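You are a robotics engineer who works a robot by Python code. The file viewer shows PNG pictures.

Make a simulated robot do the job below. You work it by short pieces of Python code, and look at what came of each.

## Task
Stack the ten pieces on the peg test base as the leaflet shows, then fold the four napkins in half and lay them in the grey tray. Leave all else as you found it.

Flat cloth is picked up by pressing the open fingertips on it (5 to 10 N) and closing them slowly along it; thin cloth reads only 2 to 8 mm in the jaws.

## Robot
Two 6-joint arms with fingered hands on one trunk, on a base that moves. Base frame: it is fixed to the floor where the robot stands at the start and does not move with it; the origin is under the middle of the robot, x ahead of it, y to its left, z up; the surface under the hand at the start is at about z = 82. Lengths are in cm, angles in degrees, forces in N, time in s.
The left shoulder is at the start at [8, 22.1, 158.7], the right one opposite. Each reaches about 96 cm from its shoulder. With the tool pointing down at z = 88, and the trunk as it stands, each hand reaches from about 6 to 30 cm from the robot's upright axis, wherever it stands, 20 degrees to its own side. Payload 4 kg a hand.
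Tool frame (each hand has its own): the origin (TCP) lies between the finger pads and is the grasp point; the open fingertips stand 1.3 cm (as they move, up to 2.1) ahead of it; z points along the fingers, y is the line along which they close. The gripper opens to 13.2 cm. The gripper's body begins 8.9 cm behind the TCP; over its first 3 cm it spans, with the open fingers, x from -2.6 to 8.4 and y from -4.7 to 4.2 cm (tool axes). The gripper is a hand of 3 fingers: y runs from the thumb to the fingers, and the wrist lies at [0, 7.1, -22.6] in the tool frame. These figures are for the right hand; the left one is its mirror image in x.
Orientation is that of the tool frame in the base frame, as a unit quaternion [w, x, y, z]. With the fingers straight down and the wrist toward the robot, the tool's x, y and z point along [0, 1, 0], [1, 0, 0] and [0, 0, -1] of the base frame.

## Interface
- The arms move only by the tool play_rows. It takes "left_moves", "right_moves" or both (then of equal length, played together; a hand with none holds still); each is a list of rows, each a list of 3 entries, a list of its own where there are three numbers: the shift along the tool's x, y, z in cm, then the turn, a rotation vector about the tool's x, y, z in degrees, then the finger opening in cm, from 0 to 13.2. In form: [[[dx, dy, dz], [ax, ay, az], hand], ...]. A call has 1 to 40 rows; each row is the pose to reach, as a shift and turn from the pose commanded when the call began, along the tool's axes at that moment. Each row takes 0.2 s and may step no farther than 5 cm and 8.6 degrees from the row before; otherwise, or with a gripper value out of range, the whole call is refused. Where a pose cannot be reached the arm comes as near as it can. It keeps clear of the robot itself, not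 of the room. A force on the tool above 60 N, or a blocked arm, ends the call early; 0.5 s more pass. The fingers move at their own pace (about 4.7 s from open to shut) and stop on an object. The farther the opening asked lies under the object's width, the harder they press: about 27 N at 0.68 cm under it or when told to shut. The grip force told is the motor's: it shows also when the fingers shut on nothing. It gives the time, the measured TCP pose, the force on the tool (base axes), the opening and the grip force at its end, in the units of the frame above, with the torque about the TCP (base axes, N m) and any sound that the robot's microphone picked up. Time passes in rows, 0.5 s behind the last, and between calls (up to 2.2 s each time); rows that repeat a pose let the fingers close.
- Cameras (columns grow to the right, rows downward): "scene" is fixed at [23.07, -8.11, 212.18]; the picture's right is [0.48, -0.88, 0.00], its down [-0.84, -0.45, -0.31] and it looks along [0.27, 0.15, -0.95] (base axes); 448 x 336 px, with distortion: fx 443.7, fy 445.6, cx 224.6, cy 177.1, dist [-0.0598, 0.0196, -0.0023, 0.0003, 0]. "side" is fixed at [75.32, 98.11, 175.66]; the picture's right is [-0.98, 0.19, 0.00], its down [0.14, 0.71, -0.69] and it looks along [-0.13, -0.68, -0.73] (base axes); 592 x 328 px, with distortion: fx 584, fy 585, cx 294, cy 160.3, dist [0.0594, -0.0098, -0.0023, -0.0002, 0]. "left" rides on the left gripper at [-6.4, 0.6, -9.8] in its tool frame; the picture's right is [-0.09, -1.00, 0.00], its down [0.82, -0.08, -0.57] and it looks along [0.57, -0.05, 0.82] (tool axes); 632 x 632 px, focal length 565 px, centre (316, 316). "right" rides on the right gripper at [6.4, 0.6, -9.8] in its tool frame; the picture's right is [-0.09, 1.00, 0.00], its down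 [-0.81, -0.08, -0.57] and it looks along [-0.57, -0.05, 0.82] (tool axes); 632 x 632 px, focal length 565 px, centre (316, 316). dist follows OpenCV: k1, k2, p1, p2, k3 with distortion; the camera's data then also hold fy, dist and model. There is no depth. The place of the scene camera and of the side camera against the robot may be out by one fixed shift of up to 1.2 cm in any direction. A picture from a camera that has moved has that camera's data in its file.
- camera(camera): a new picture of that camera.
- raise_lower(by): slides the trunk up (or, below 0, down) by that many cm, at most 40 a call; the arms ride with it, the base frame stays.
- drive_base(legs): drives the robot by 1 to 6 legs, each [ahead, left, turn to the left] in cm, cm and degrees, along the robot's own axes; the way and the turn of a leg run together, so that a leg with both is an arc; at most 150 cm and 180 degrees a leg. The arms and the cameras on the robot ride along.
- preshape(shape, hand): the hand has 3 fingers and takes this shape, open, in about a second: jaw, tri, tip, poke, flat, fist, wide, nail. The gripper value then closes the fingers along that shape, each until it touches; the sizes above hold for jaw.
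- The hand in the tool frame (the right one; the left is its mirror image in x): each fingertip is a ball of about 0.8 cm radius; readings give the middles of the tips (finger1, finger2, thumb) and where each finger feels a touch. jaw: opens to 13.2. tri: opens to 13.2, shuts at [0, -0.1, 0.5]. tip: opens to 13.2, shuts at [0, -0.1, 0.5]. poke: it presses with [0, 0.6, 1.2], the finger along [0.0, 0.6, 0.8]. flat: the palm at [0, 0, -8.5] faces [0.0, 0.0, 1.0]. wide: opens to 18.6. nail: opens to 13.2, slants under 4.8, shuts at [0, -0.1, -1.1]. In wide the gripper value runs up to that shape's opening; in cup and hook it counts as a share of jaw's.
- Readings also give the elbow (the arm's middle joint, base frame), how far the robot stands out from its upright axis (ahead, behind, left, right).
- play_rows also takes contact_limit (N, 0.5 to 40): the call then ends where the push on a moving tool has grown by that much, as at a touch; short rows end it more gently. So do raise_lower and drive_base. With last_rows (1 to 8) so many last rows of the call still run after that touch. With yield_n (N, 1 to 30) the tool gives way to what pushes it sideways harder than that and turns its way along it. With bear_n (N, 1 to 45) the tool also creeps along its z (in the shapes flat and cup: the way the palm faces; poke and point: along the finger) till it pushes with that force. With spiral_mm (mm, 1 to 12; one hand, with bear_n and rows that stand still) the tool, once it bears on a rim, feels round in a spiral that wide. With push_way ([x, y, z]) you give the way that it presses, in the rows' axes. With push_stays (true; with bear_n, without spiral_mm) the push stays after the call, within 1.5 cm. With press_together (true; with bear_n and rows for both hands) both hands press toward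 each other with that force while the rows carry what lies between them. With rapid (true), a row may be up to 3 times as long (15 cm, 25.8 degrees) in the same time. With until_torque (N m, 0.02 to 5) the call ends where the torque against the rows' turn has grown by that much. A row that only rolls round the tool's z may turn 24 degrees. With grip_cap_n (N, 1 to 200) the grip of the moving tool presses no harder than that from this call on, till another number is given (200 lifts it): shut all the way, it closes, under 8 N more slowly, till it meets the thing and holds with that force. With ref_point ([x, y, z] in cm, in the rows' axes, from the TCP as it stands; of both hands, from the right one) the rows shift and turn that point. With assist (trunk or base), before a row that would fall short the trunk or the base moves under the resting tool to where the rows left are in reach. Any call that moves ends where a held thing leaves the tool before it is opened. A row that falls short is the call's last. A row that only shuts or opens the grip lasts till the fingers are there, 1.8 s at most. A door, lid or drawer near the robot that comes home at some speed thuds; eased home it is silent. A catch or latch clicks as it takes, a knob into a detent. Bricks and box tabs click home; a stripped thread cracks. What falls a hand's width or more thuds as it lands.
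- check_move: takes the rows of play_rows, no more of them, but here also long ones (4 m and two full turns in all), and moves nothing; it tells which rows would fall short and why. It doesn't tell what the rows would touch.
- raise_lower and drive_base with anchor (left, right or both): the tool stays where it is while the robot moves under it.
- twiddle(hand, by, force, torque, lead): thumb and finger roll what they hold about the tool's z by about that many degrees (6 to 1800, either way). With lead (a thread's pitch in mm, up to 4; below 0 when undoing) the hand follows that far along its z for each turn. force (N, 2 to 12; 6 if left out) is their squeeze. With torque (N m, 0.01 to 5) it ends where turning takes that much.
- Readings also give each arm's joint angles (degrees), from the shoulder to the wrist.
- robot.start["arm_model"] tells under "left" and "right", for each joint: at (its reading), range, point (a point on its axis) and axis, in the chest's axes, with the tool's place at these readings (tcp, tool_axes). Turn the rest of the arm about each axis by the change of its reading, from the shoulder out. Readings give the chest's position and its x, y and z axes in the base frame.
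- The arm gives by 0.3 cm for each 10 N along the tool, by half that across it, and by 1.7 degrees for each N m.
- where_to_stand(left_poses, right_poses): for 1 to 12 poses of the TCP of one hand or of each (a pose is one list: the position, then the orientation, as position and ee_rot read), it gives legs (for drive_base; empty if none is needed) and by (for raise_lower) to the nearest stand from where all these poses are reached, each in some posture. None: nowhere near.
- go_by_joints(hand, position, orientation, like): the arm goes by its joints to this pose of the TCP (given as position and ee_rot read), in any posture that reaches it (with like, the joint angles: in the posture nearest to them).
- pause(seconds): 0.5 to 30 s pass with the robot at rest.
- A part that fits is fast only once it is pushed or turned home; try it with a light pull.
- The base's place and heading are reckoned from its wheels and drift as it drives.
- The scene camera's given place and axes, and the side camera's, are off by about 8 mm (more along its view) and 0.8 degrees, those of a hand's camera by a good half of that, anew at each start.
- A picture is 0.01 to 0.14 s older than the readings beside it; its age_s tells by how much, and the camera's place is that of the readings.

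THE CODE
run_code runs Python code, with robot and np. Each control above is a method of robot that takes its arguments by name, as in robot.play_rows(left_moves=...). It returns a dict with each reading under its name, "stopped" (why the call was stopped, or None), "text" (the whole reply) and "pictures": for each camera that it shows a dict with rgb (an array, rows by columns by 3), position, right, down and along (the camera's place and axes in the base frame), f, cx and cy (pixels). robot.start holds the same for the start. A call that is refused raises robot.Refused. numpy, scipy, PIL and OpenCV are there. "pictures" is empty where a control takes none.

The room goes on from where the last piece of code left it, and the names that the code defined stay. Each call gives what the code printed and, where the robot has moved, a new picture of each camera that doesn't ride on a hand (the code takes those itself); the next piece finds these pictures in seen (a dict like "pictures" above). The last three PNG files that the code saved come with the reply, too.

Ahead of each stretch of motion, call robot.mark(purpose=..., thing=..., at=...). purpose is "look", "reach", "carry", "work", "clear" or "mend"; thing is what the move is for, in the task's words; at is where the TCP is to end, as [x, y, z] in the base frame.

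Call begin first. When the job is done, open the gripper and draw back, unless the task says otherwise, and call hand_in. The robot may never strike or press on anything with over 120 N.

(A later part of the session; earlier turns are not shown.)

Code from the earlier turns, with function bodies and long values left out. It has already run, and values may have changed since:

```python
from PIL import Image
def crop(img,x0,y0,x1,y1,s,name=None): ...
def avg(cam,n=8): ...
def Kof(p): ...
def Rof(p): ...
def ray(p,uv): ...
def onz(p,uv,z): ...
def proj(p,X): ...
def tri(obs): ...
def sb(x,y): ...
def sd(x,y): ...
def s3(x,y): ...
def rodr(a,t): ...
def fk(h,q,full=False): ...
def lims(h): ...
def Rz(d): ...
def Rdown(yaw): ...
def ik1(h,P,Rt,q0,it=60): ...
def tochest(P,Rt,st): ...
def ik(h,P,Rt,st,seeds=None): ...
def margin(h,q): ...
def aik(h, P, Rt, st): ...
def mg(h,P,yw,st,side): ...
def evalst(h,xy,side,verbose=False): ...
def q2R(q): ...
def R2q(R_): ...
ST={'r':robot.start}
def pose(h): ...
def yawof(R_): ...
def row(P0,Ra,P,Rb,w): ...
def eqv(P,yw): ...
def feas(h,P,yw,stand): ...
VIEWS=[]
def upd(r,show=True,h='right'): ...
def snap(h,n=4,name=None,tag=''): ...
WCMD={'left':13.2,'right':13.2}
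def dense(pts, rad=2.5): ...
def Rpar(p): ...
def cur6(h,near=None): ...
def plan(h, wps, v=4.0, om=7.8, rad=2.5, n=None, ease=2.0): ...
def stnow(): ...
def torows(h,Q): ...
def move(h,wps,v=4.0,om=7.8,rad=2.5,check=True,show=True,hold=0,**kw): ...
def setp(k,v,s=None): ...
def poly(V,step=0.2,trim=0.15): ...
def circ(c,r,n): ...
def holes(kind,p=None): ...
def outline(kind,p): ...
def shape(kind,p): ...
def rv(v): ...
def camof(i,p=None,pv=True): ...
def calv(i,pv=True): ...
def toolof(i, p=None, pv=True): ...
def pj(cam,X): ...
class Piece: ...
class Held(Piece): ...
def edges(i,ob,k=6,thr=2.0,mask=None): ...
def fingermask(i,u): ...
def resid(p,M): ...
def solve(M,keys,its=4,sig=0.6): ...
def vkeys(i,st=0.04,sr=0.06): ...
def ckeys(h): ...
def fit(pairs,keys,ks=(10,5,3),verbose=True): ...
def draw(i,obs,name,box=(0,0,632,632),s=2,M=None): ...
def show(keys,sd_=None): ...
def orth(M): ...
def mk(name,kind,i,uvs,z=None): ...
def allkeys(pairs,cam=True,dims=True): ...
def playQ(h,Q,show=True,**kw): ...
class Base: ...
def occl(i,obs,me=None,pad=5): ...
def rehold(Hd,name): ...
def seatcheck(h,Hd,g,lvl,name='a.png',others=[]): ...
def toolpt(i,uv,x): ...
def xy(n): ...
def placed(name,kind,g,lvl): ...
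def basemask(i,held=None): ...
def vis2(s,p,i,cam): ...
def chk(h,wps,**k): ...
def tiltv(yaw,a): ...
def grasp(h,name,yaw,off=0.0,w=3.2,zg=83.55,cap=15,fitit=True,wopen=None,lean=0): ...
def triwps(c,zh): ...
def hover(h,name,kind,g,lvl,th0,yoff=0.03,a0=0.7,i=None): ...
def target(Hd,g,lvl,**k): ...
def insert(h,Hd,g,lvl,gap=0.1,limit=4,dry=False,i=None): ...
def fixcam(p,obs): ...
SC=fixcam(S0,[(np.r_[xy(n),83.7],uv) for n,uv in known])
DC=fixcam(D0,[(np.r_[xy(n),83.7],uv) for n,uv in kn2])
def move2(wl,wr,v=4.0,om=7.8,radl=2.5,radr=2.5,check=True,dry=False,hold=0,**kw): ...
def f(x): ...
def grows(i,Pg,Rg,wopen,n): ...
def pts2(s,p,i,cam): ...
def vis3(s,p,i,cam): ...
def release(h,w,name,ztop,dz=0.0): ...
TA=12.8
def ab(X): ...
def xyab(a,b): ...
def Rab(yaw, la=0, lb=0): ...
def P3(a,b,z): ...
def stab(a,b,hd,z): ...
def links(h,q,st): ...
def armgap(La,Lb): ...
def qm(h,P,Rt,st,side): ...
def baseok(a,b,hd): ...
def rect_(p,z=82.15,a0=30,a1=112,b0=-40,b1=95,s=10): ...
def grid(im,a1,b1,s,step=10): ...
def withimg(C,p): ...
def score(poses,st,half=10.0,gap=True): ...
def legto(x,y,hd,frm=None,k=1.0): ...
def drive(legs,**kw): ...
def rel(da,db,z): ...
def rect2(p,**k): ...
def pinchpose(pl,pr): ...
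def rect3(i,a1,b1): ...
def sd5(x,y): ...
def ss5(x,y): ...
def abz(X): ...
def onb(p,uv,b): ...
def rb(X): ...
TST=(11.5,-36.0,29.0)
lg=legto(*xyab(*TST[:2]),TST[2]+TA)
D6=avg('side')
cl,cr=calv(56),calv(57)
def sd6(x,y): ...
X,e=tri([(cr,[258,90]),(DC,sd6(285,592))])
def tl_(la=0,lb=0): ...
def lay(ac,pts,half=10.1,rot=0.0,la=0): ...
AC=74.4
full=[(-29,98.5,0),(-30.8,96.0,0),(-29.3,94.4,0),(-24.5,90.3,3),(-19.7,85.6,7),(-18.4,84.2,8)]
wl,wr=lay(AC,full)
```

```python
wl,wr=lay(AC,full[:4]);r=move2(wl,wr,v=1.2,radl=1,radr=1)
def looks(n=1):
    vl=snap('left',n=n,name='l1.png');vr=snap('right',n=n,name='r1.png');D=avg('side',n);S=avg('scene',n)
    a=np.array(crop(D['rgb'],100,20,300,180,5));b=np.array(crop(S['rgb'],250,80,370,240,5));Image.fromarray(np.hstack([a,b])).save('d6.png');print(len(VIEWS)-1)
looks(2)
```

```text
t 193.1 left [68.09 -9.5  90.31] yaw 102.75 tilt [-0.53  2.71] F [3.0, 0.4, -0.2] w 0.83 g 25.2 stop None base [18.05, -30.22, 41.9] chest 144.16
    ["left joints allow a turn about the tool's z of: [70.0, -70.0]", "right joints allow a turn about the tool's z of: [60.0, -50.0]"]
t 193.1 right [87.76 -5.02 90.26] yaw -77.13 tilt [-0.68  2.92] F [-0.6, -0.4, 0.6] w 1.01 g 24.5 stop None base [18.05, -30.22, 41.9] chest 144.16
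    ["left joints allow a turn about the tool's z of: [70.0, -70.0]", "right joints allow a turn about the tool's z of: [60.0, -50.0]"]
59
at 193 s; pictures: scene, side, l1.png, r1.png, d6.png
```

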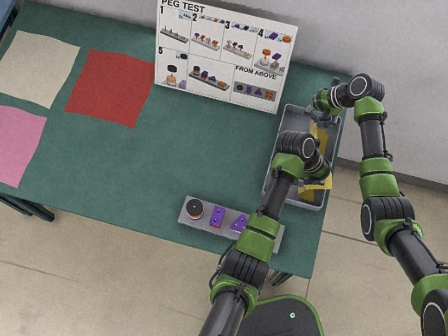

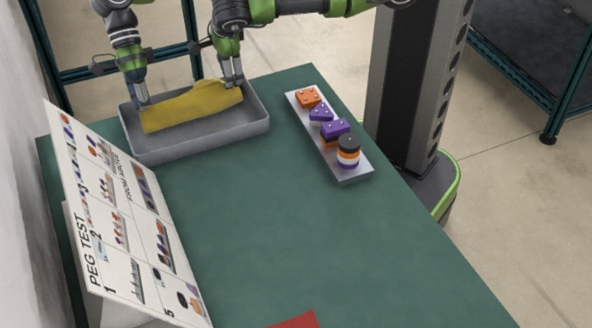

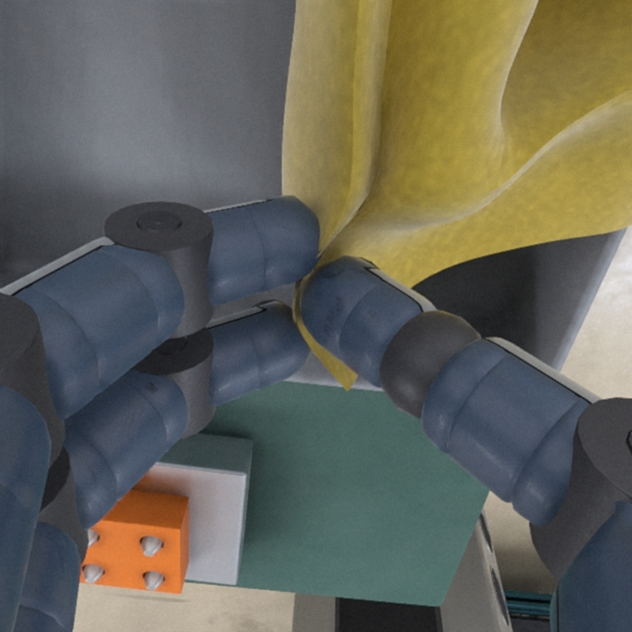

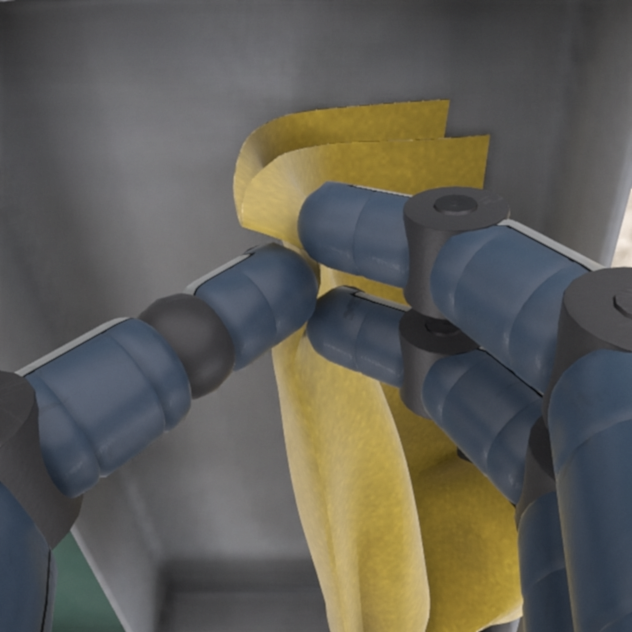

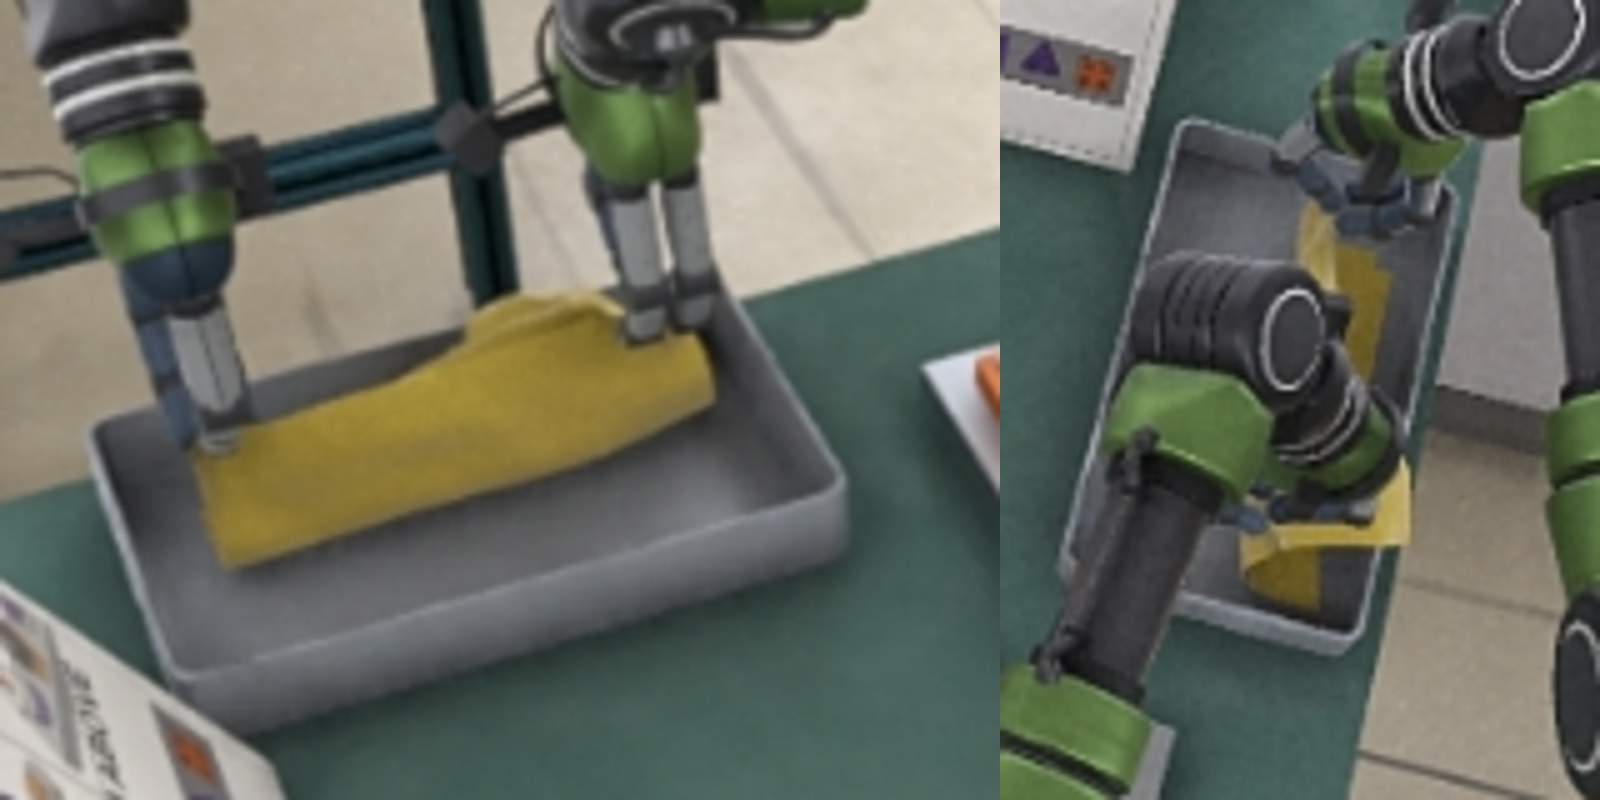

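```python
cl,cr=calv(58),calv(59)
print('far corners',ab(onz(cr,[[449,100],[489,135]],82.6)))
def sc6(x,y): return [250+(x-1000+.5)/5-.5,80+(y+.5)/5-.5]
print('scene: far top',ab(onz(SC,sc6(1392,270),82.6)),'near bottom',ab(onz(SC,sc6(1320,610),82.6)),'near top',ab(onz(SC,[sc6(1410,543),sc6(1408,462)],87.2)))
print('rim',ab(onz(cl,[[630,232],[560,375]],87.05)),ab(onz(cl,[[290,380],[375,390]],87.05)),ab(onz(cr,[[70,530],[125,630]],87.05)))
```

```text
far corners [[ 85.7  -28.17]
 [ 84.61 -29.38]]
scene: far top [ 84.49 -29.58] near bottom [ 61.15 -29.8 ] near top [[ 65.17 -33.55]
 [ 70.14 -32.43]]
rim [[ 64.85 -31.53]
 [ 60.46 -31.39]] [[ 59.3  -24.02]
 [ 59.25 -26.47]] [[ 71.97 -13.91]
 [ 64.23 -13.83]]
at 193 s; pictures: none, as the robot has not moved
```

```python
wl,wr=lay(AC,[(-19.3,86.8,7),(-18.1,84.3,8)]);r=move2(wl,wr,v=0.9,radl=1.5,radr=1.5,contact_limit=6)
looks(2)
```

```text
t 197.4 left [66.74 -3.4  84.31] yaw 103.02 tilt [-1.69  7.75] F [3.1, 0.8, 0.0] w 0.83 g 25.0 stop None base [18.05, -30.22, 41.9] chest 144.16
    ["left joints allow a turn about the tool's z of: [40.0, -70.0]", "right joints allow a turn about the tool's z of: [60.0, -10.0]"]
t 197.4 right [86.46  1.07 84.26] yaw -77.46 tilt [-1.64  7.64] F [-1.9, -0.2, 1.1] w 1.01 g 24.6 stop None base [18.05, -30.22, 41.9] chest 144.16
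    ["left joints allow a turn about the tool's z of: [40.0, -70.0]", "right joints allow a turn about the tool's z of: [60.0, -10.0]"]
61
at 197 s; pictures: scene, side, l1.png, r1.png, d6.png
```

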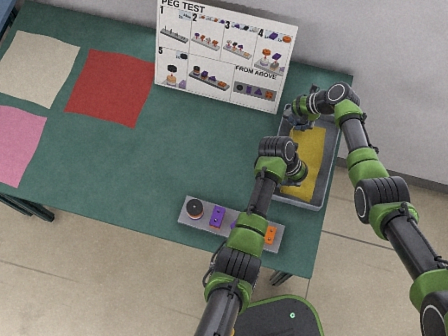

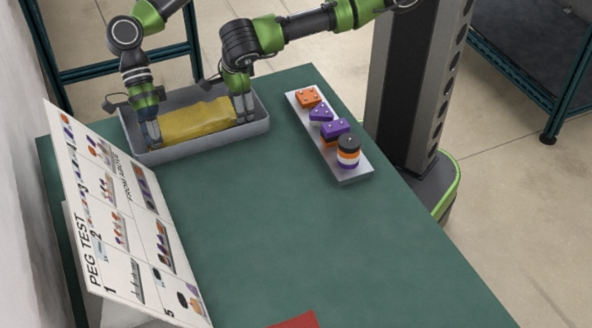

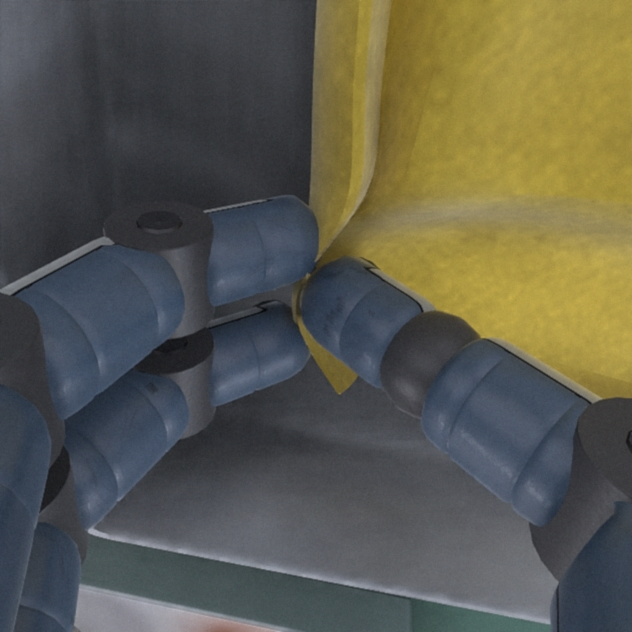

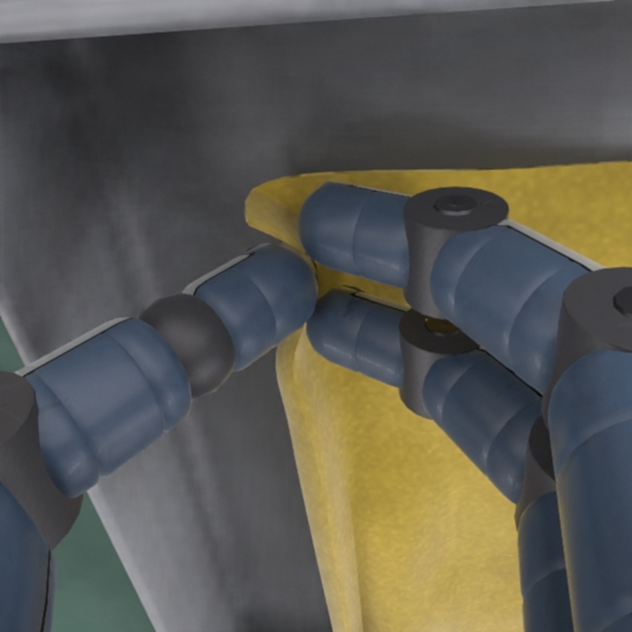

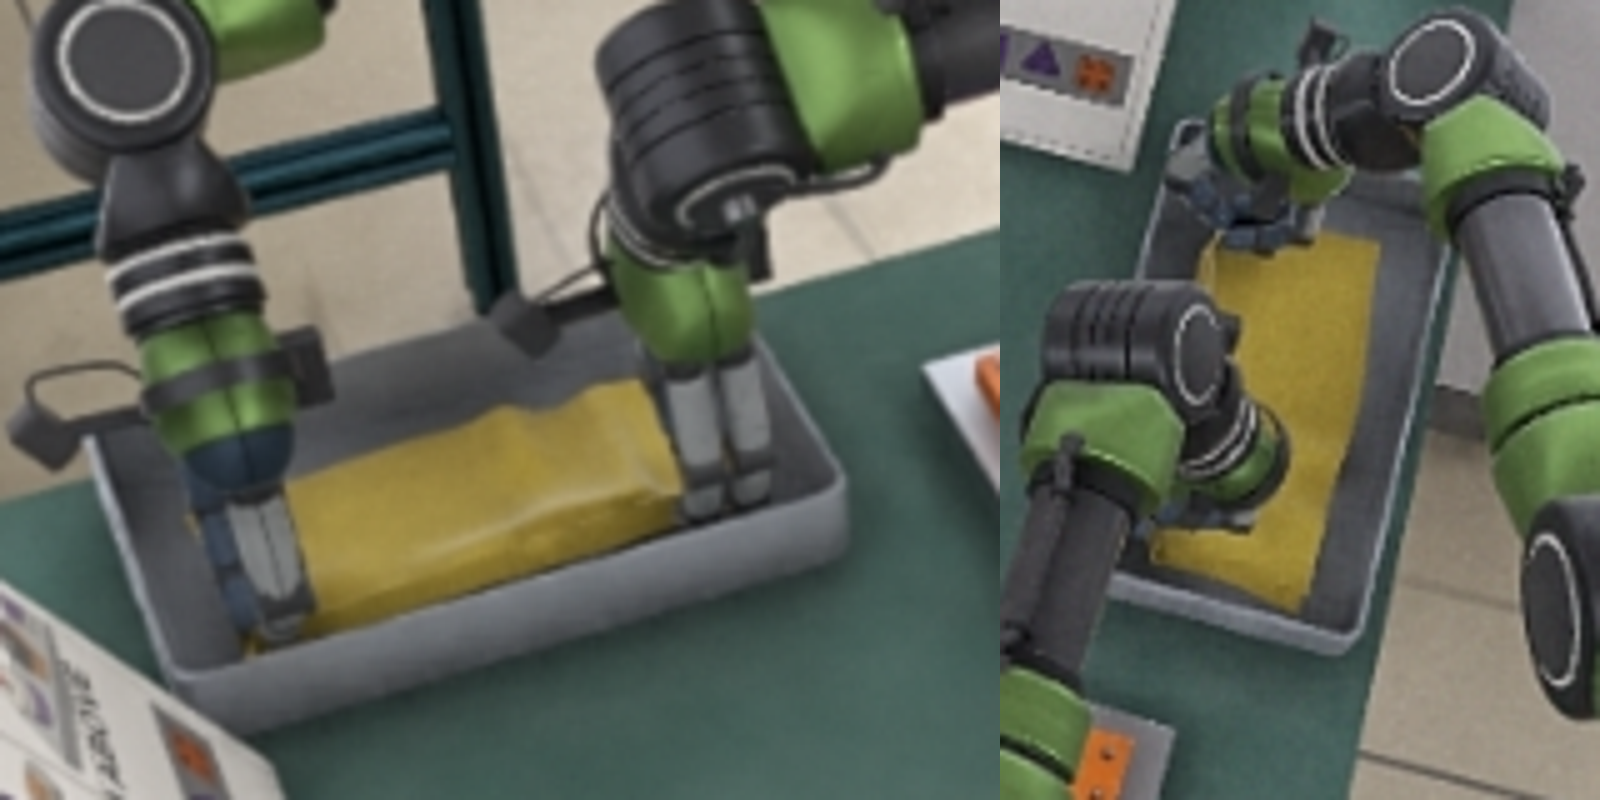

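```python
robot.mark(purpose='clear',thing='yellow napkin',at=P3(84.5,-20,98).tolist())
rows=[[[0,0,0],[0,0,0],1.9]]*2
r=robot.play_rows(left_moves=rows,right_moves=rows);upd(r,True,'left');upd(r,True,'right');WCMD.update(left=1.9,right=1.9)
print(r['left_fingertips'],r['right_fingertips'])
wl,wr=lay(AC,[(-18.4,87.5,8,2.2),(-21,98,0,4.2)]);r=move2(wl,wr,v=2.0,radl=2,radr=2)
looks(2)
```

```text
t 199.2 left [66.69 -3.42 84.3 ] yaw 103.02 tilt [-1.69  7.75] F [0.6, 0.1, 0.6] w 1.94 g 0.2 stop None base [18.05, -30.23, 41.9] chest 144.16
    ['left_mean force: [1.26, 0.36, 0.46]', 'right_mean force: [-0.02, -0.18, 0.96]', "left joints allow a turn about the tool's z of: [40.0, -70.0]", "right joints allow a turn about the tool's z of: [60.0, -10.0]"]
t 199.2 right [86.5   1.07 84.27] yaw -77.46 tilt [-1.64  7.64] F [0.5, 0.1, 1.0] w 1.91 g 0.1 stop None base [18.05, -30.23, 41.9] chest 144.16
    ['left_mean force: [1.26, 0.36, 0.46]', 'right_mean force: [-0.02, -0.18, 0.96]', "left joints allow a turn about the tool's z of: [40.0, -70.0]", "right joints allow a turn about the tool's z of: [60.0, -10.0]"]
[[-1.16, 1.76, 0.52], [1.21, 1.83, 0.46], [0.0, -1.86, 0.34]] [[1.22, 1.75, 0.55], [-1.18, 1.8, 0.54], [-0.03, -1.9, 0.39]]
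t 201.9 left [67.43 -6.23 97.99] yaw 102.74 tilt [-0.25  0.2 ] F [1.1, 0.5, 0.5] w 4.07 g 0.0 stop None base [18.05, -30.23, 41.9] chest 144.16
    ["left joints allow a turn about the tool's z of: [30.0, -70.0]", "right joints allow a turn about the tool's z of: [50.0, -80.0]"]
t 201.9 right [86.97 -1.83 98.09] yaw -77.14 tilt [0.1  0.13] F [1.3, 0.1, 0.6] w 4.07 g 0.0 stop None base [18.05, -30.23, 41.9] chest 144.16
    ["left joints allow a turn about the tool's z of: [30.0, -70.0]", "right joints allow a turn about the tool's z of: [50.0, -80.0]"]
63
at 202 s; pictures: scene, side, l1.png, r1.png, d6.png
```

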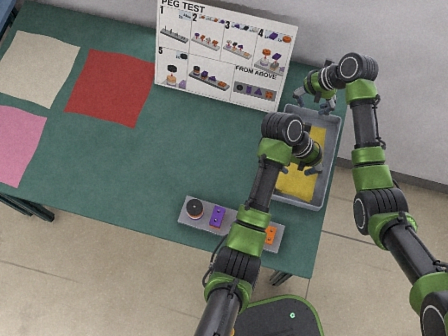

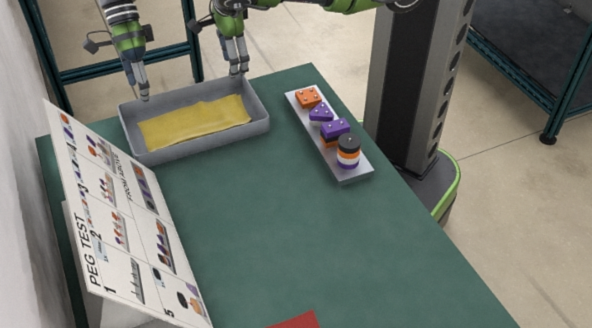

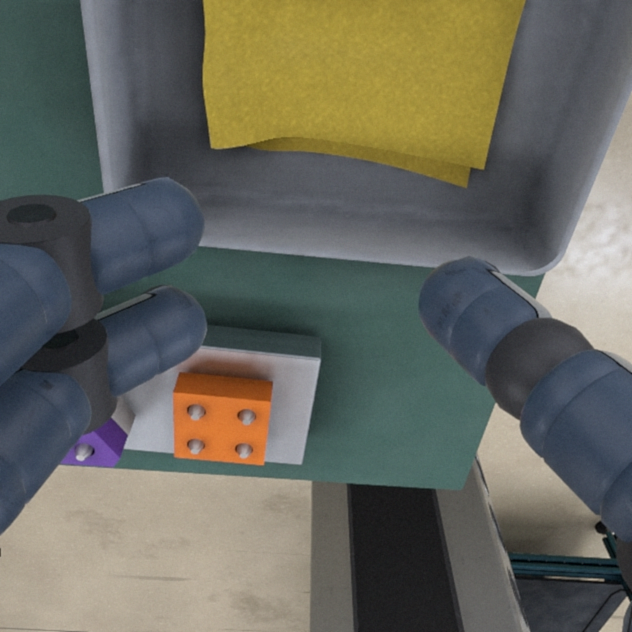

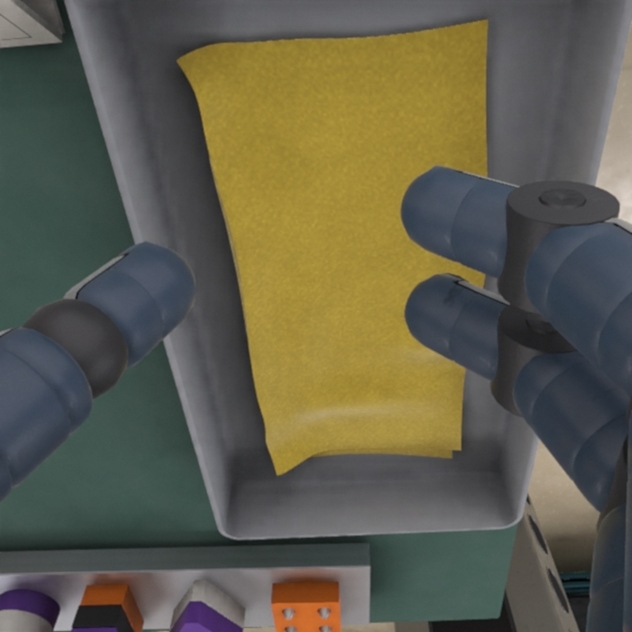

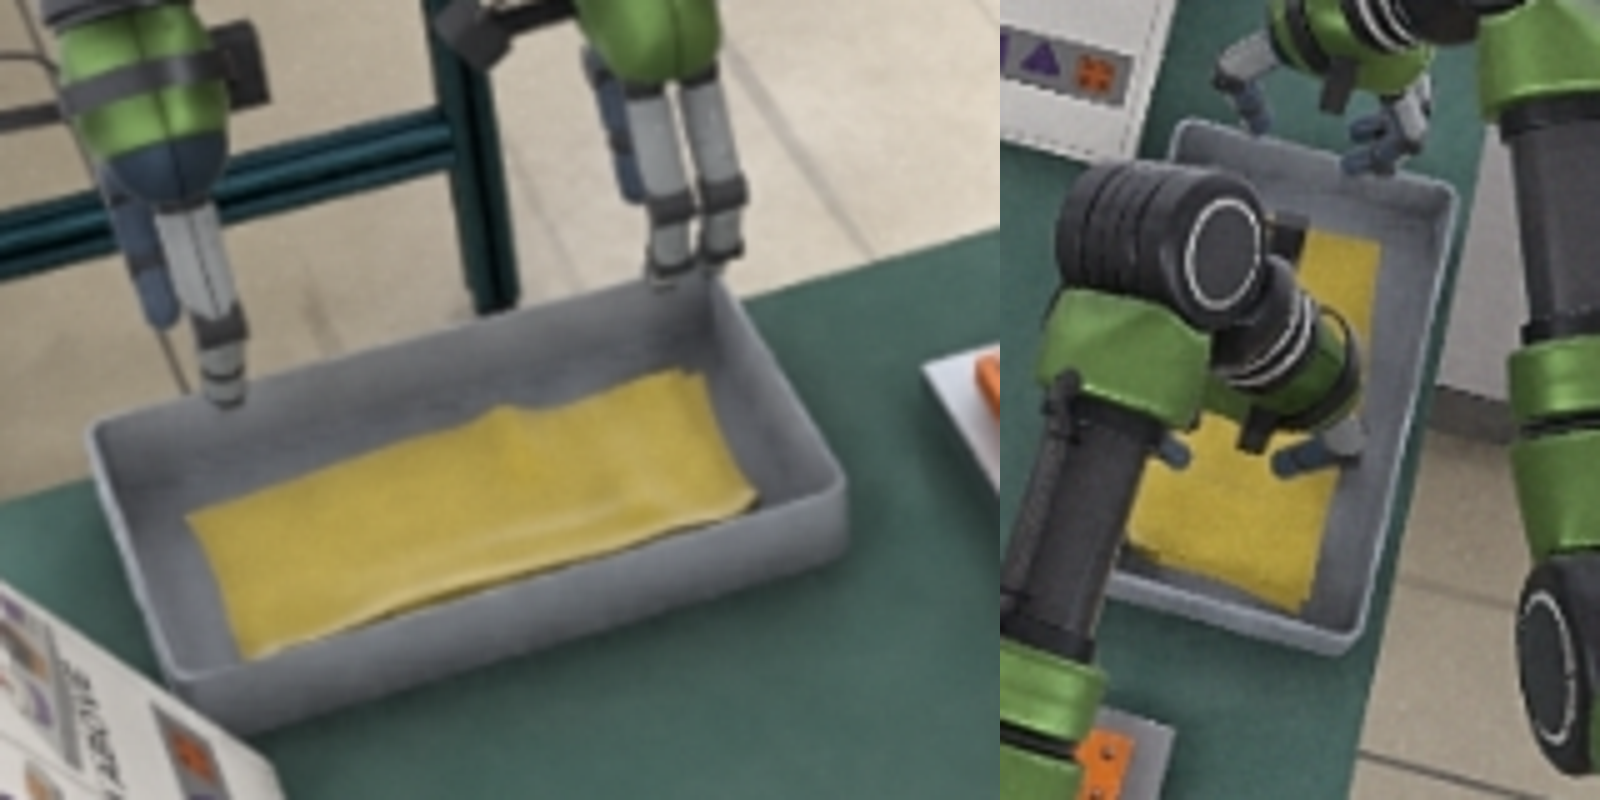

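```python
for st_ in [(17,33),(18,33),(19,33),(18,35)]: print(st_,baseok(*st_,29),score([(82.5,44,83.2,0,0),(82.5,44,101.7,0,0),(74,44,101.7,0,0)],stab(*st_,29,144.16)))
def legs_ab(pts,k=1.025):
    frm=tuple(ST['r']['robot x, y, heading']);out=[]
    for a,b,hd in pts:
        to=(*xyab(a,b),hd+TA);out.append(legto(*to,frm=frm,k=k));frm=to
    return out
robot.mark(purpose='reach',thing='red napkin',at=P3(92.5,44,83.4).tolist())
lg=legs_ab([(7.5,-17,29.1),(18,32.5,29.1)]);print(lg)
r=drive(lg)
vl=snap('left',n=2,name='l1.png');vr=snap('right',n=2,name='r1.png');i=len(VIEWS)-1;print(i)
print('TCPs',abz(pose('left')[0]),abz(pose('right')[0]))
def nap(i,a1,b1,name='n.png'): Image.fromarray(np.hstack([grid(rect_(calv(j),z=82.2,a0=a1-36,a1=a1,b0=b1-36,b1=b1,s=20),a1,b1,20,5) for j in (i-1,i)])).save(name)
nap(i,100,62)
```

```text
(17, 33) True (-99, 0)
(18, 33) True (np.float64(2.1564586584203305), np.float64(4.8117797852100175))
(19, 33) True (np.float64(6.067520186920632), np.float64(4.838927915098388))
(18, 35) True (np.float64(6.823419952333168), np.float64(4.209558071238662))
[[5.17, 16.45, 0.0], [34.08, 39.1, 0.0]]
t 206.5 left [58.88 59.38 97.96] yaw 103.10 tilt [-0.25  0.2 ] F [0.8, -0.1, -0.3] w 4.1 g 0.0 stop None base [9.47, 34.7, 41.8] chest 144.16
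t 206.5 right [78.45 63.84 98.05] yaw -76.79 tilt [0.11 0.01] F [0.5, -0.4, 0.3] w 4.07 g 0.2 stop None base [9.47, 34.7, 41.8] chest 144.16
stand ab [16.92 31.74] 28.999999999999996
65
TCPs [70.6 44.9 98. ] [90.6 44.9 98. ]
at 207 s; pictures: scene, side, l1.png, r1.png, n.png
```

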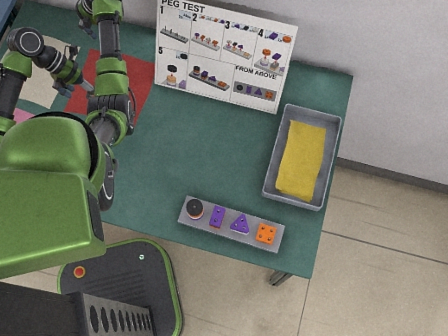

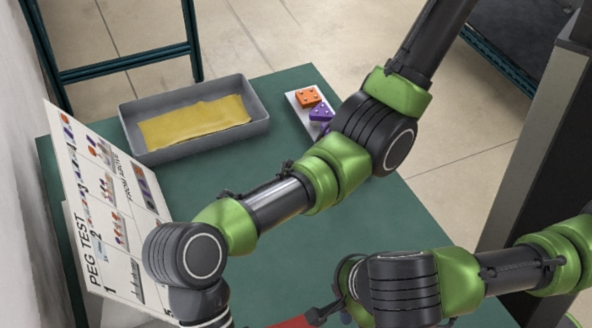

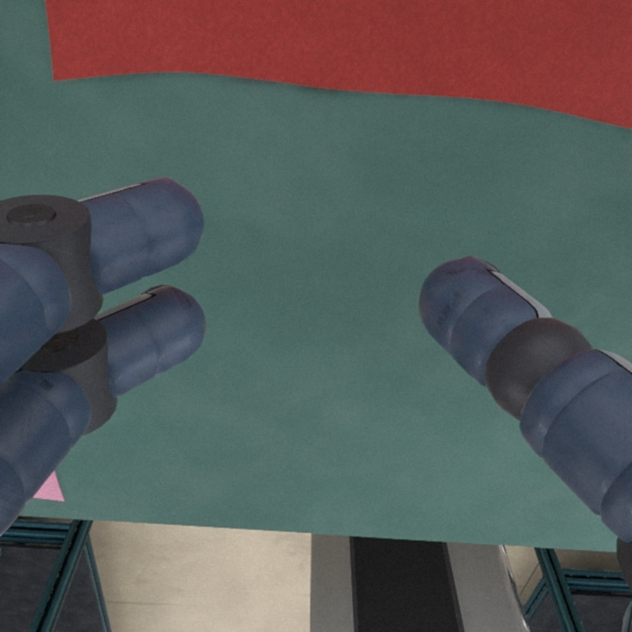

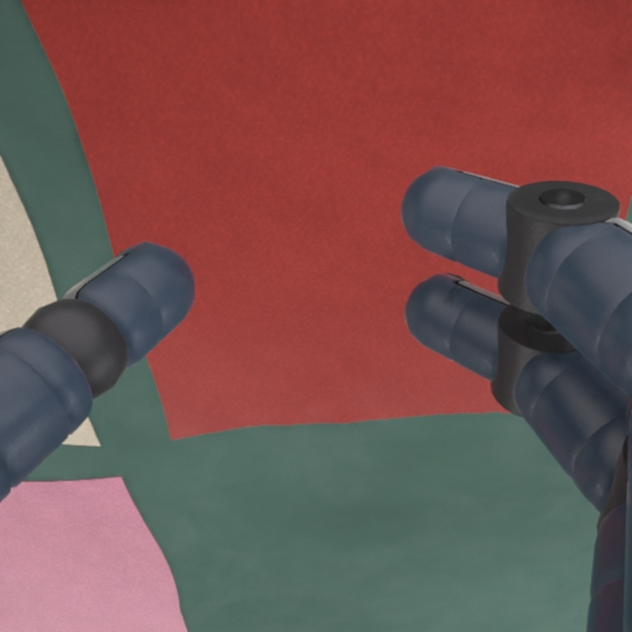

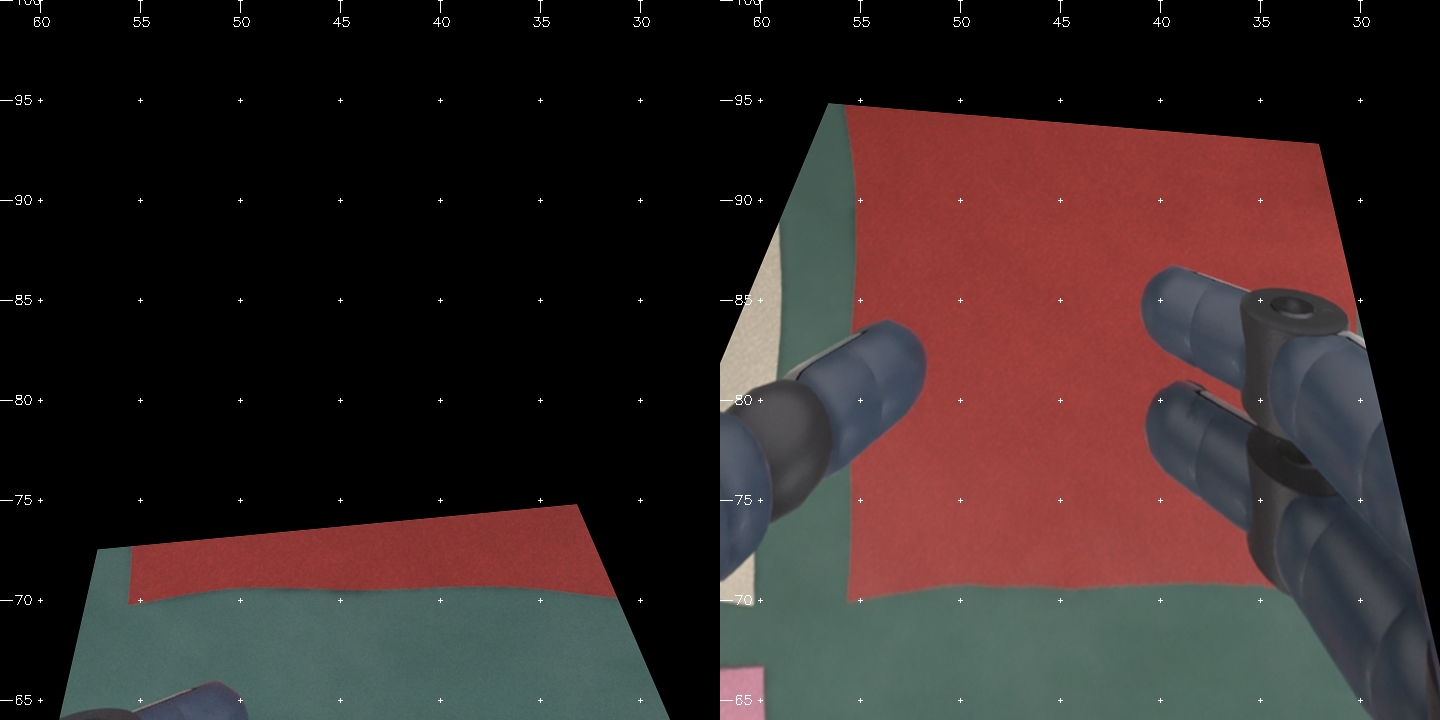

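```python
def pinch(pl,pr,name,w=4.2):
    yl,yr=pinchpose(pl,pr)
    t=move2([(P3(*pl,87),yl,w),(P3(*pl,83.1),yl,w)],[(P3(*pr,87),yr,w),(P3(*pr,83.1),yr,w)],v=2.2,radl=2.5,radr=2.5,dry=True)[1]
    assert 'short' not in t,t
    r=move2([(P3(*pl,87),yl,w),(P3(*pl,83.85),yl,w)],[(P3(*pr,87),yr,w),(P3(*pr,83.85),yr,w)],v=2.2,radl=2.5,radr=2.5)
    robot.mark(purpose='work',thing=name+': pinch on the fold line',at=P3(*pr,83.3).tolist())
    ws=[w]*5+list(np.arange(w-0.35,1.3,-0.35))+[0.9,0.45,0,0,0]
    for k in range(3):
        rows=[[[0,0,0],[0,0,0],float(round(x,2))] for x in ws]
        r=robot.play_rows(left_moves=rows,right_moves=rows,bear_n=7,grip_cap_n=25);upd(r,True,'left');upd(r,True,'right')
        if not r['stopped'] or 'left the tool' not in r['stopped']: break
        wn=min(r['left_width'],r['right_width']);ws=[x for x in ws if x<wn-0.25]
    WCMD.update(left=0,right=0);print(r['left_fingertips'],r['right_fingertips'])
    snap('left',n=2,name='l1.png');snap('right',n=2,name='r1.png');print(len(VIEWS)-1);return r
r=pinch([73.1,43.0],[92.8,42.9],'red napkin')
```

```text
t 208.9 left [61.82 58.04 83.85] yaw 102.52 tilt [0.23 0.02] F [0.6, -0.5, 0.0] w 4.1 g 0.0 stop None base [9.47, 34.7, 41.8] chest 144.16
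    ["left joints allow a turn about the tool's z of: [10.0, -70.0]", "right joints allow a turn about the tool's z of: [60.0, 0.0]"]
t 208.9 right [81.05 62.31 83.81] yaw -77.26 tilt [-0.24  0.09] F [0.7, 0.1, 0.9] w 4.07 g 0.1 stop None base [9.47, 34.7, 41.8] chest 144.16
    ["left joints allow a turn about the tool's z of: [10.0, -70.0]", "right joints allow a turn about the tool's z of: [60.0, 0.0]"]
t 212.6 left [61.93 58.04 83.41] yaw 102.52 tilt [0.23 0.02] F [-0.9, -0.8, 7.6] w 2.12 g 0.0 stop stopped in row 11 (left hand): the held thing left the tool; the commanded pose is now the measured one base [9.46, 34.7, 41.8] chest 144.16
    ['left_mean force: [-0.48, 0.71, 5.32]', 'right_mean force: [0.12, -1.05, 5.51]', "left joints allow a turn about the tool's z of: [0.0, -70.0]", "right joints allow a turn about the tool's z of: [60.0, 0.0]", 'stopped in row 11 (left hand): the held thing left the tool; the commanded pose is now the measured one']
t 212.6 right [81.22 62.57 83.49] yaw -77.26 tilt [-0.13  0.1 ] F [-1.7, 0.0, 5.5] w 1.94 g 0.1 stop stopped in row 11 (left hand): the held thing left the tool; the commanded pose is now the measured one base [9.46, 34.7, 41.8] chest 144.16
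    ['left_mean force: [-0.48, 0.71, 5.32]', 'right_mean force: [0.12, -1.05, 5.51]', "left joints allow a turn about the tool's z of: [0.0, -70.0]", "right joints allow a turn about the tool's z of: [60.0, 0.0]", 'stopped in row 11 (left hand): the held thing left the tool; the commanded pose is now the measured one']
t 213.7 left [62.02 58.06 83.43] yaw 102.63 tilt [0.08 0.35] F [1.2, 0.5, 0.2] w 1.44 g 22.7 stop stopped in row 1 (right hand): the held thing left the tool; the commanded pose is now the measured one base [9.48, 34.7, 41.8] chest 144.16
    ["left joints allow a turn about the tool's z of: [10.0, -70.0]", "right joints allow a turn about the tool's z of: [60.0, 0.0]", 'stopped in row 1 (right hand): the held thing left the tool; the commanded pose is now the measured one']
t 213.7 right [81.4  62.48 83.33] yaw -77.26 tilt [-0.13  0.1 ] F [1.1, -0.6, 2.8] w 1.26 g 0.1 stop stopped in row 1 (right hand): the held thing left the tool; the commanded pose is now the measured one base [9.48, 34.7, 41.8] chest 144.16
    ["left joints allow a turn about the tool's z of: [10.0, -70.0]", "right joints allow a turn about the tool's z of: [60.0, 0.0]", 'stopped in row 1 (right hand): the held thing left the tool; the commanded pose is now the measured one']
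t 215.8 left [62.12 58.19 83.35] yaw 102.63 tilt [0.09 0.24] F [0.4, -0.3, 1.3] w 0.79 g 15.5 stop stopped in row 3 (right hand): the held thing left the tool; the commanded pose is now the measured one base [9.47, 34.7, 41.8] chest 144.16
    ['left_mean force: [-0.09, 0.11, 7.83]', 'right_mean force: [-0.14, -0.79, 4.13]', 'right hand out of reach, approached as far as the arm can: row 2 (row 2: the arm is stretched; short by 0.0 cm and 0.0 degrees)', "left joints allow a turn about the tool's z of: [0.0, -70.0]", "right joints allow a turn about the tool's z of: [60.0, 0.0]", 'stopped in row 3 (right hand): the held thing left the tool; the commanded pose is now the measured one']
t 215.8 right [81.17 62.59 83.36] yaw -77.26 tilt [-0.24  0.09] F [-1.5, 0.2, 6.3] w 0.36 g 0.1 stop stopped in row 3 (right hand): the held thing left the tool; the commanded pose is now the measured one base [9.47, 34.7, 41.8] chest 144.16
    ['left_mean force: [-0.09, 0.11, 7.83]', 'right_mean force: [-0.14, -0.79, 4.13]', 'right hand out of reach, approached as far as the arm can: row 2 (row 2: the arm is stretched; short by 0.0 cm and 0.0 degrees)', "left joints allow a turn about the tool's z of: [0.0, -70.0]", "right joints allow a turn about the tool's z of: [60.0, 0.0]", 'stopped in row 3 (right hand): the held thing left the tool; the commanded pose is now the measured one']
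[[-1.17, 0.97, 0.44], [1.18, 0.82, 0.22], [-0.02, -0.53, 0.03]] [[1.19, 0.79, 0.43], [-1.15, 0.76, 0.5], [0.05, -0.85, 0.35]]
67
at 216 s; pictures: scene, side, l1.png, r1.png
```

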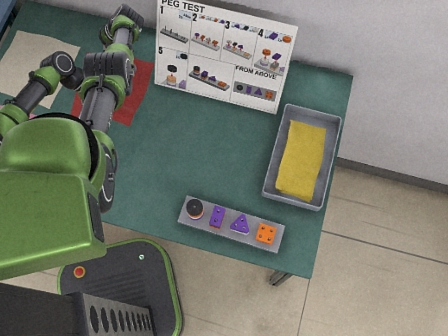

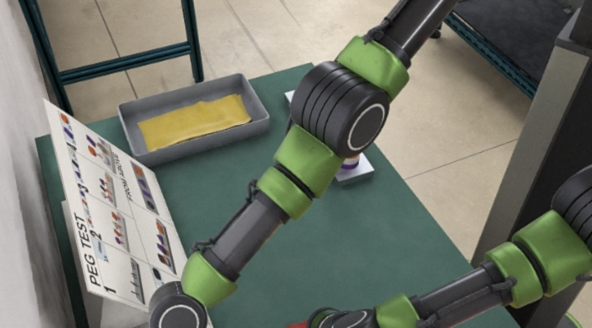

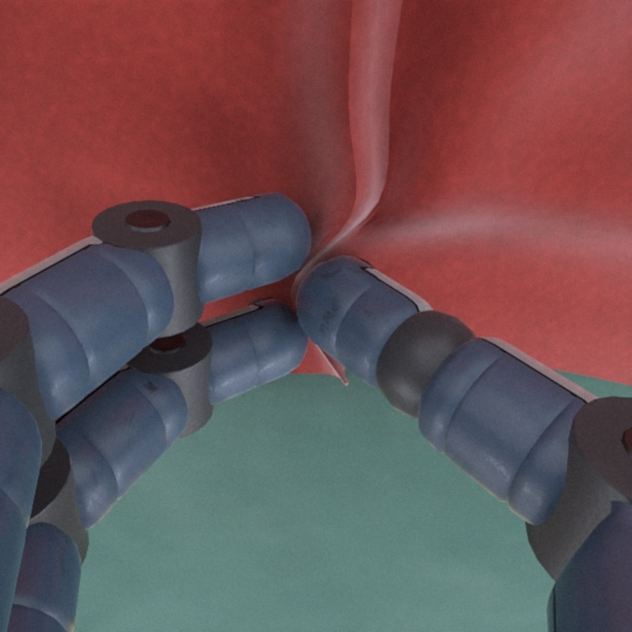

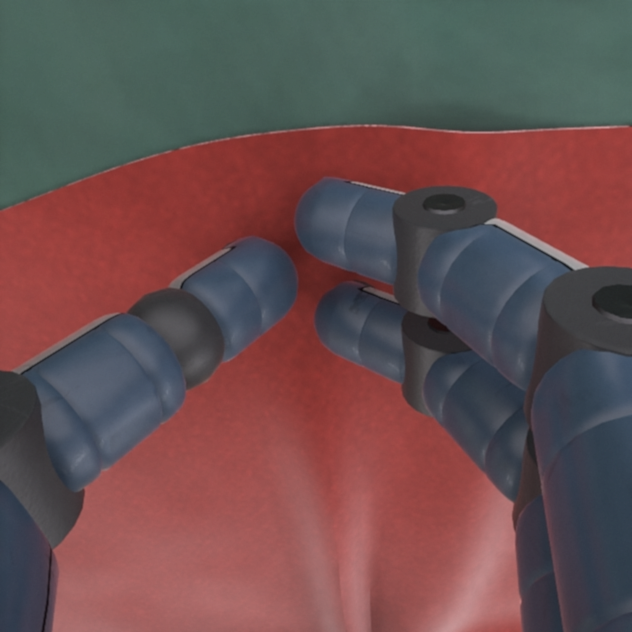

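```python
robot.mark(purpose='mend',thing='red napkin: far pinch missed',at=P3(92.8,42.9,83.3).tolist())
c=cur6('right');print(abz(c[:3]),abz(pose('left')[0]))
r=robot.play_rows(left_moves=[[[0,0,0],[0,0,0],0]]*5,right_moves=[[[0,0,-0.8],[0,0,0],0.4],[[0,0,-2],[0,0,0],2.0],[[0,0,-3.0],[0,0,0],4.4],[[0,0,-3.2],[0,0,0],4.4],[[0,0,-3.2],[0,0,0],4.4]],grip_cap_n=25);WCMD['right']=4.4
upd(r,True,'left');upd(r,True,'right')
snap('left',n=2,name='l1.png');snap('right',n=2,name='r1.png');i=len(VIEWS)-1
Sx=avg('scene',4)
Image.fromarray(np.hstack([grid(rect_(p,z=82.2,a0=64,a1=100,b0=26,b1=62,s=20),100,62,20,5) for p in (withimg(SC,Sx),calv(i))])).save('n.png')
```

```text
[93.  43.1 83.4] [73.5 43.  83.4]
t 217.2 left [62.16 58.19 83.35] yaw 102.63 tilt [0.09 0.24] F [-0.4, 0.0, 1.5] w 0.65 g 24.9 stop None base [9.47, 34.7, 41.8] chest 144.17
    ["left joints allow a turn about the tool's z of: [0.0, -70.0]", "right joints allow a turn about the tool's z of: [60.0, -10.0]"]
t 217.2 right [81.09 62.31 86.41] yaw -77.26 tilt [-0.24  0.09] F [0.5, -0.1, 0.5] w 4.28 g 0.0 stop None base [9.47, 34.7, 41.8] chest 144.17
    ["left joints allow a turn about the tool's z of: [0.0, -70.0]", "right joints allow a turn about the tool's z of: [60.0, -10.0]"]
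at 217 s; pictures: scene, side, l1.png, r1.png, n.png
```

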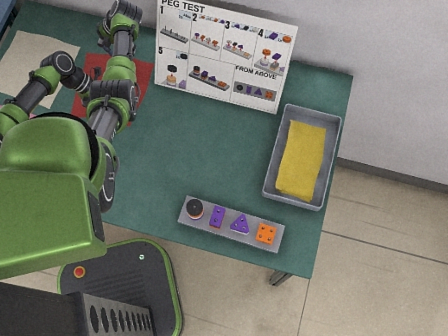

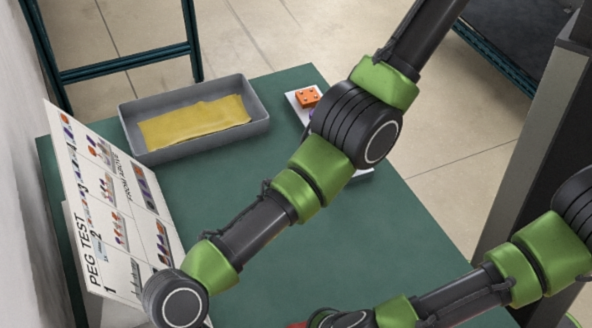

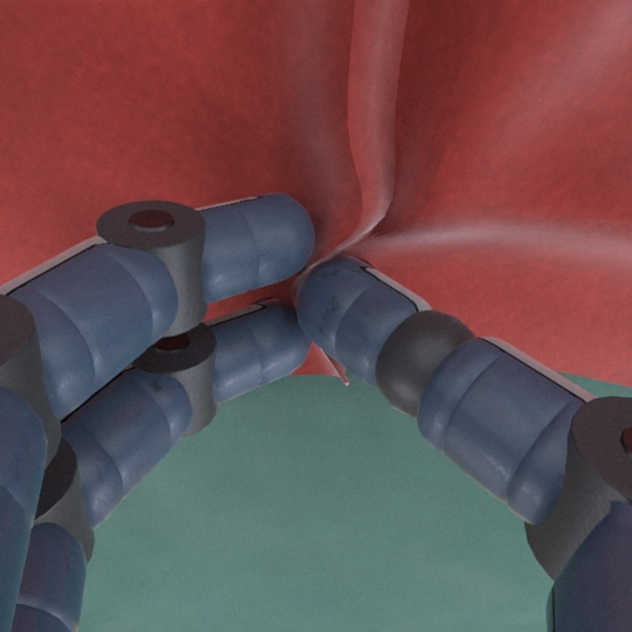

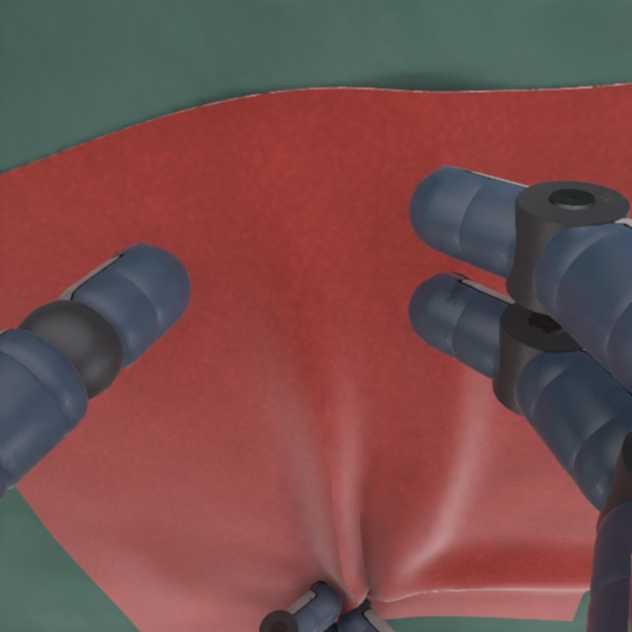

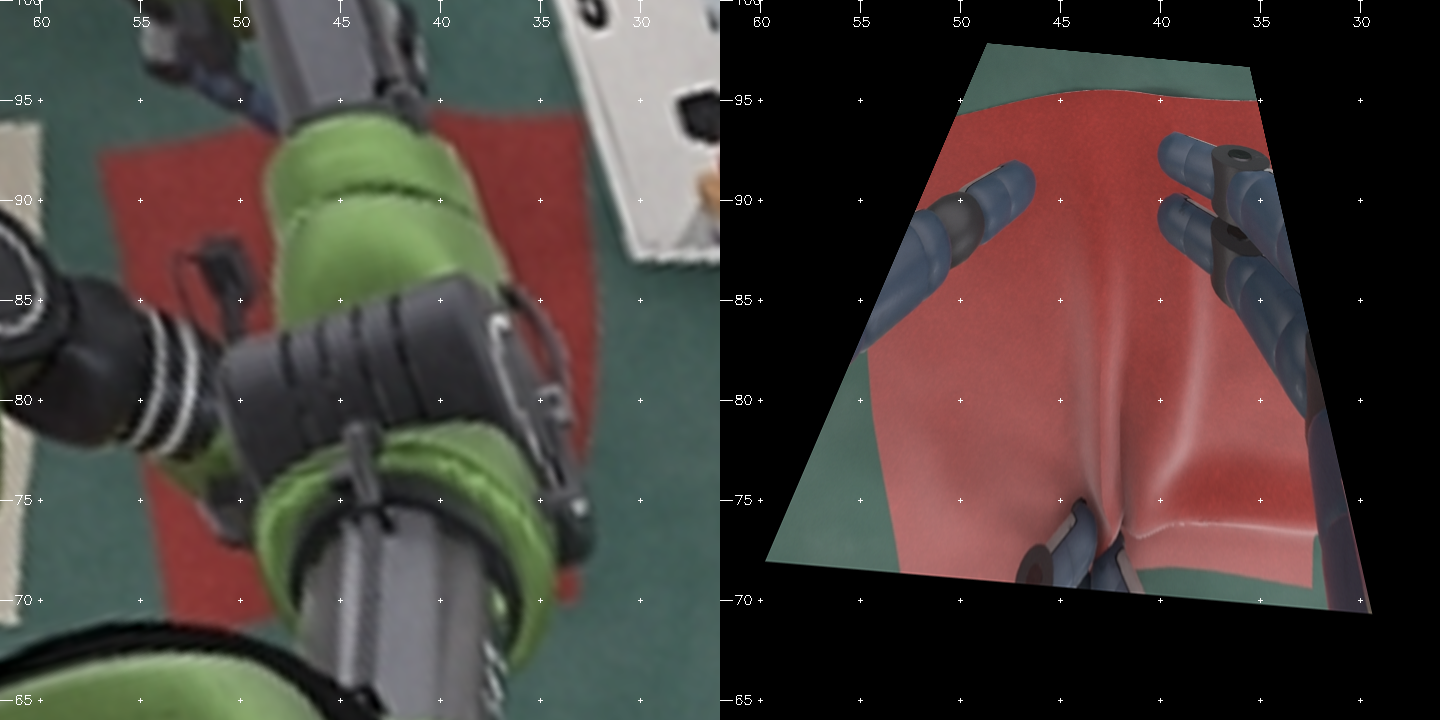

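```python
r=robot.raise_lower(by=-2.0,anchor='left');upd(r,True,'left');upd(r,True,'right')
pl=ab(pose('left')[0]);pr=[92.9,43.75];yl,yr=pinchpose(pl,pr)
r=move('right',[(P3(*pr,83.85),yr,4.4)],v=0.6)
r=robot.play_rows(right_moves=[[[0,0,0],[0,0,0],4.4]]*6,bear_n=9,grip_cap_n=25);upd(r,True,'right')
ws=list(np.arange(4.05,1.3,-0.35))+[0.9,0.45,0,0]
r=robot.play_rows(right_moves=[[[0,0,0],[0,0,0],float(round(x,2))] for x in ws]);upd(r,True,'left');upd(r,True,'right');WCMD['right']=0;print(r['right_fingertips'])
snap('left',n=2,name='l1.png');snap('right',n=2,name='r1.png');i=len(VIEWS)-1
```

```text
t 218.3 left [62.12 58.18 83.35] yaw 102.63 tilt [0.09 0.24] F [0.8, -0.5, 1.6] w 0.65 g 25.0 stop None base [9.47, 34.7, 41.8] chest 142.15
t 218.3 right [81.1  62.39 84.49] yaw -77.26 tilt [-0.13  0.1 ] F [0.3, 0.1, 0.6] w 4.32 g 0.2 stop None base [9.47, 34.7, 41.8] chest 142.15
t 219.6 right [80.92 63.21 83.79] yaw -74.94 tilt [0.08 0.24] F [0.7, 0.1, 1.2] w 4.32 g 0.1 stop None base [9.47, 34.7, 41.8] chest 142.15
    ["right joints allow a turn about the tool's z of: [60.0, 0.0]"]
t 221.0 right [80.93 63.29 83.45] yaw -74.94 tilt [0.11 0.02] F [-1.5, -0.6, 9.6] w 4.43 g 0.0 stop None base [9.47, 34.7, 41.8] chest 142.15
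    ['left_mean force: [1.38, 0.03, 1.51]', 'right_mean force: [-0.93, -0.79, 6.02]', "right joints allow a turn about the tool's z of: [60.0, 0.0]"]
t 226.8 left [62.11 58.17 83.35] yaw 102.63 tilt [0.09 0.24] F [0.8, -0.1, 1.8] w 0.65 g 24.6 stop None base [9.47, 34.7, 41.8] chest 142.15
    ['left_mean force: [0.99, 0.08, 1.56]', 'right_mean force: [0.43, -0.94, 5.45]', "right joints allow a turn about the tool's z of: [60.0, 0.0]"]
t 226.8 right [80.97 63.23 83.16] yaw -74.94 tilt [-0.1  -0.13] F [1.4, -1.5, 3.4] w 0.58 g 24.6 stop None base [9.47, 34.7, 41.8] chest 142.15
    ['left_mean force: [0.99, 0.08, 1.56]', 'right_mean force: [0.43, -0.94, 5.45]', "right joints allow a turn about the tool's z of: [60.0, 0.0]"]
[[1.22, 0.32, 0.06], [-1.16, 0.63, 0.29], [0.02, -0.2, -0.2]]
at 227 s; pictures: scene, side, l1.png, r1.png
```

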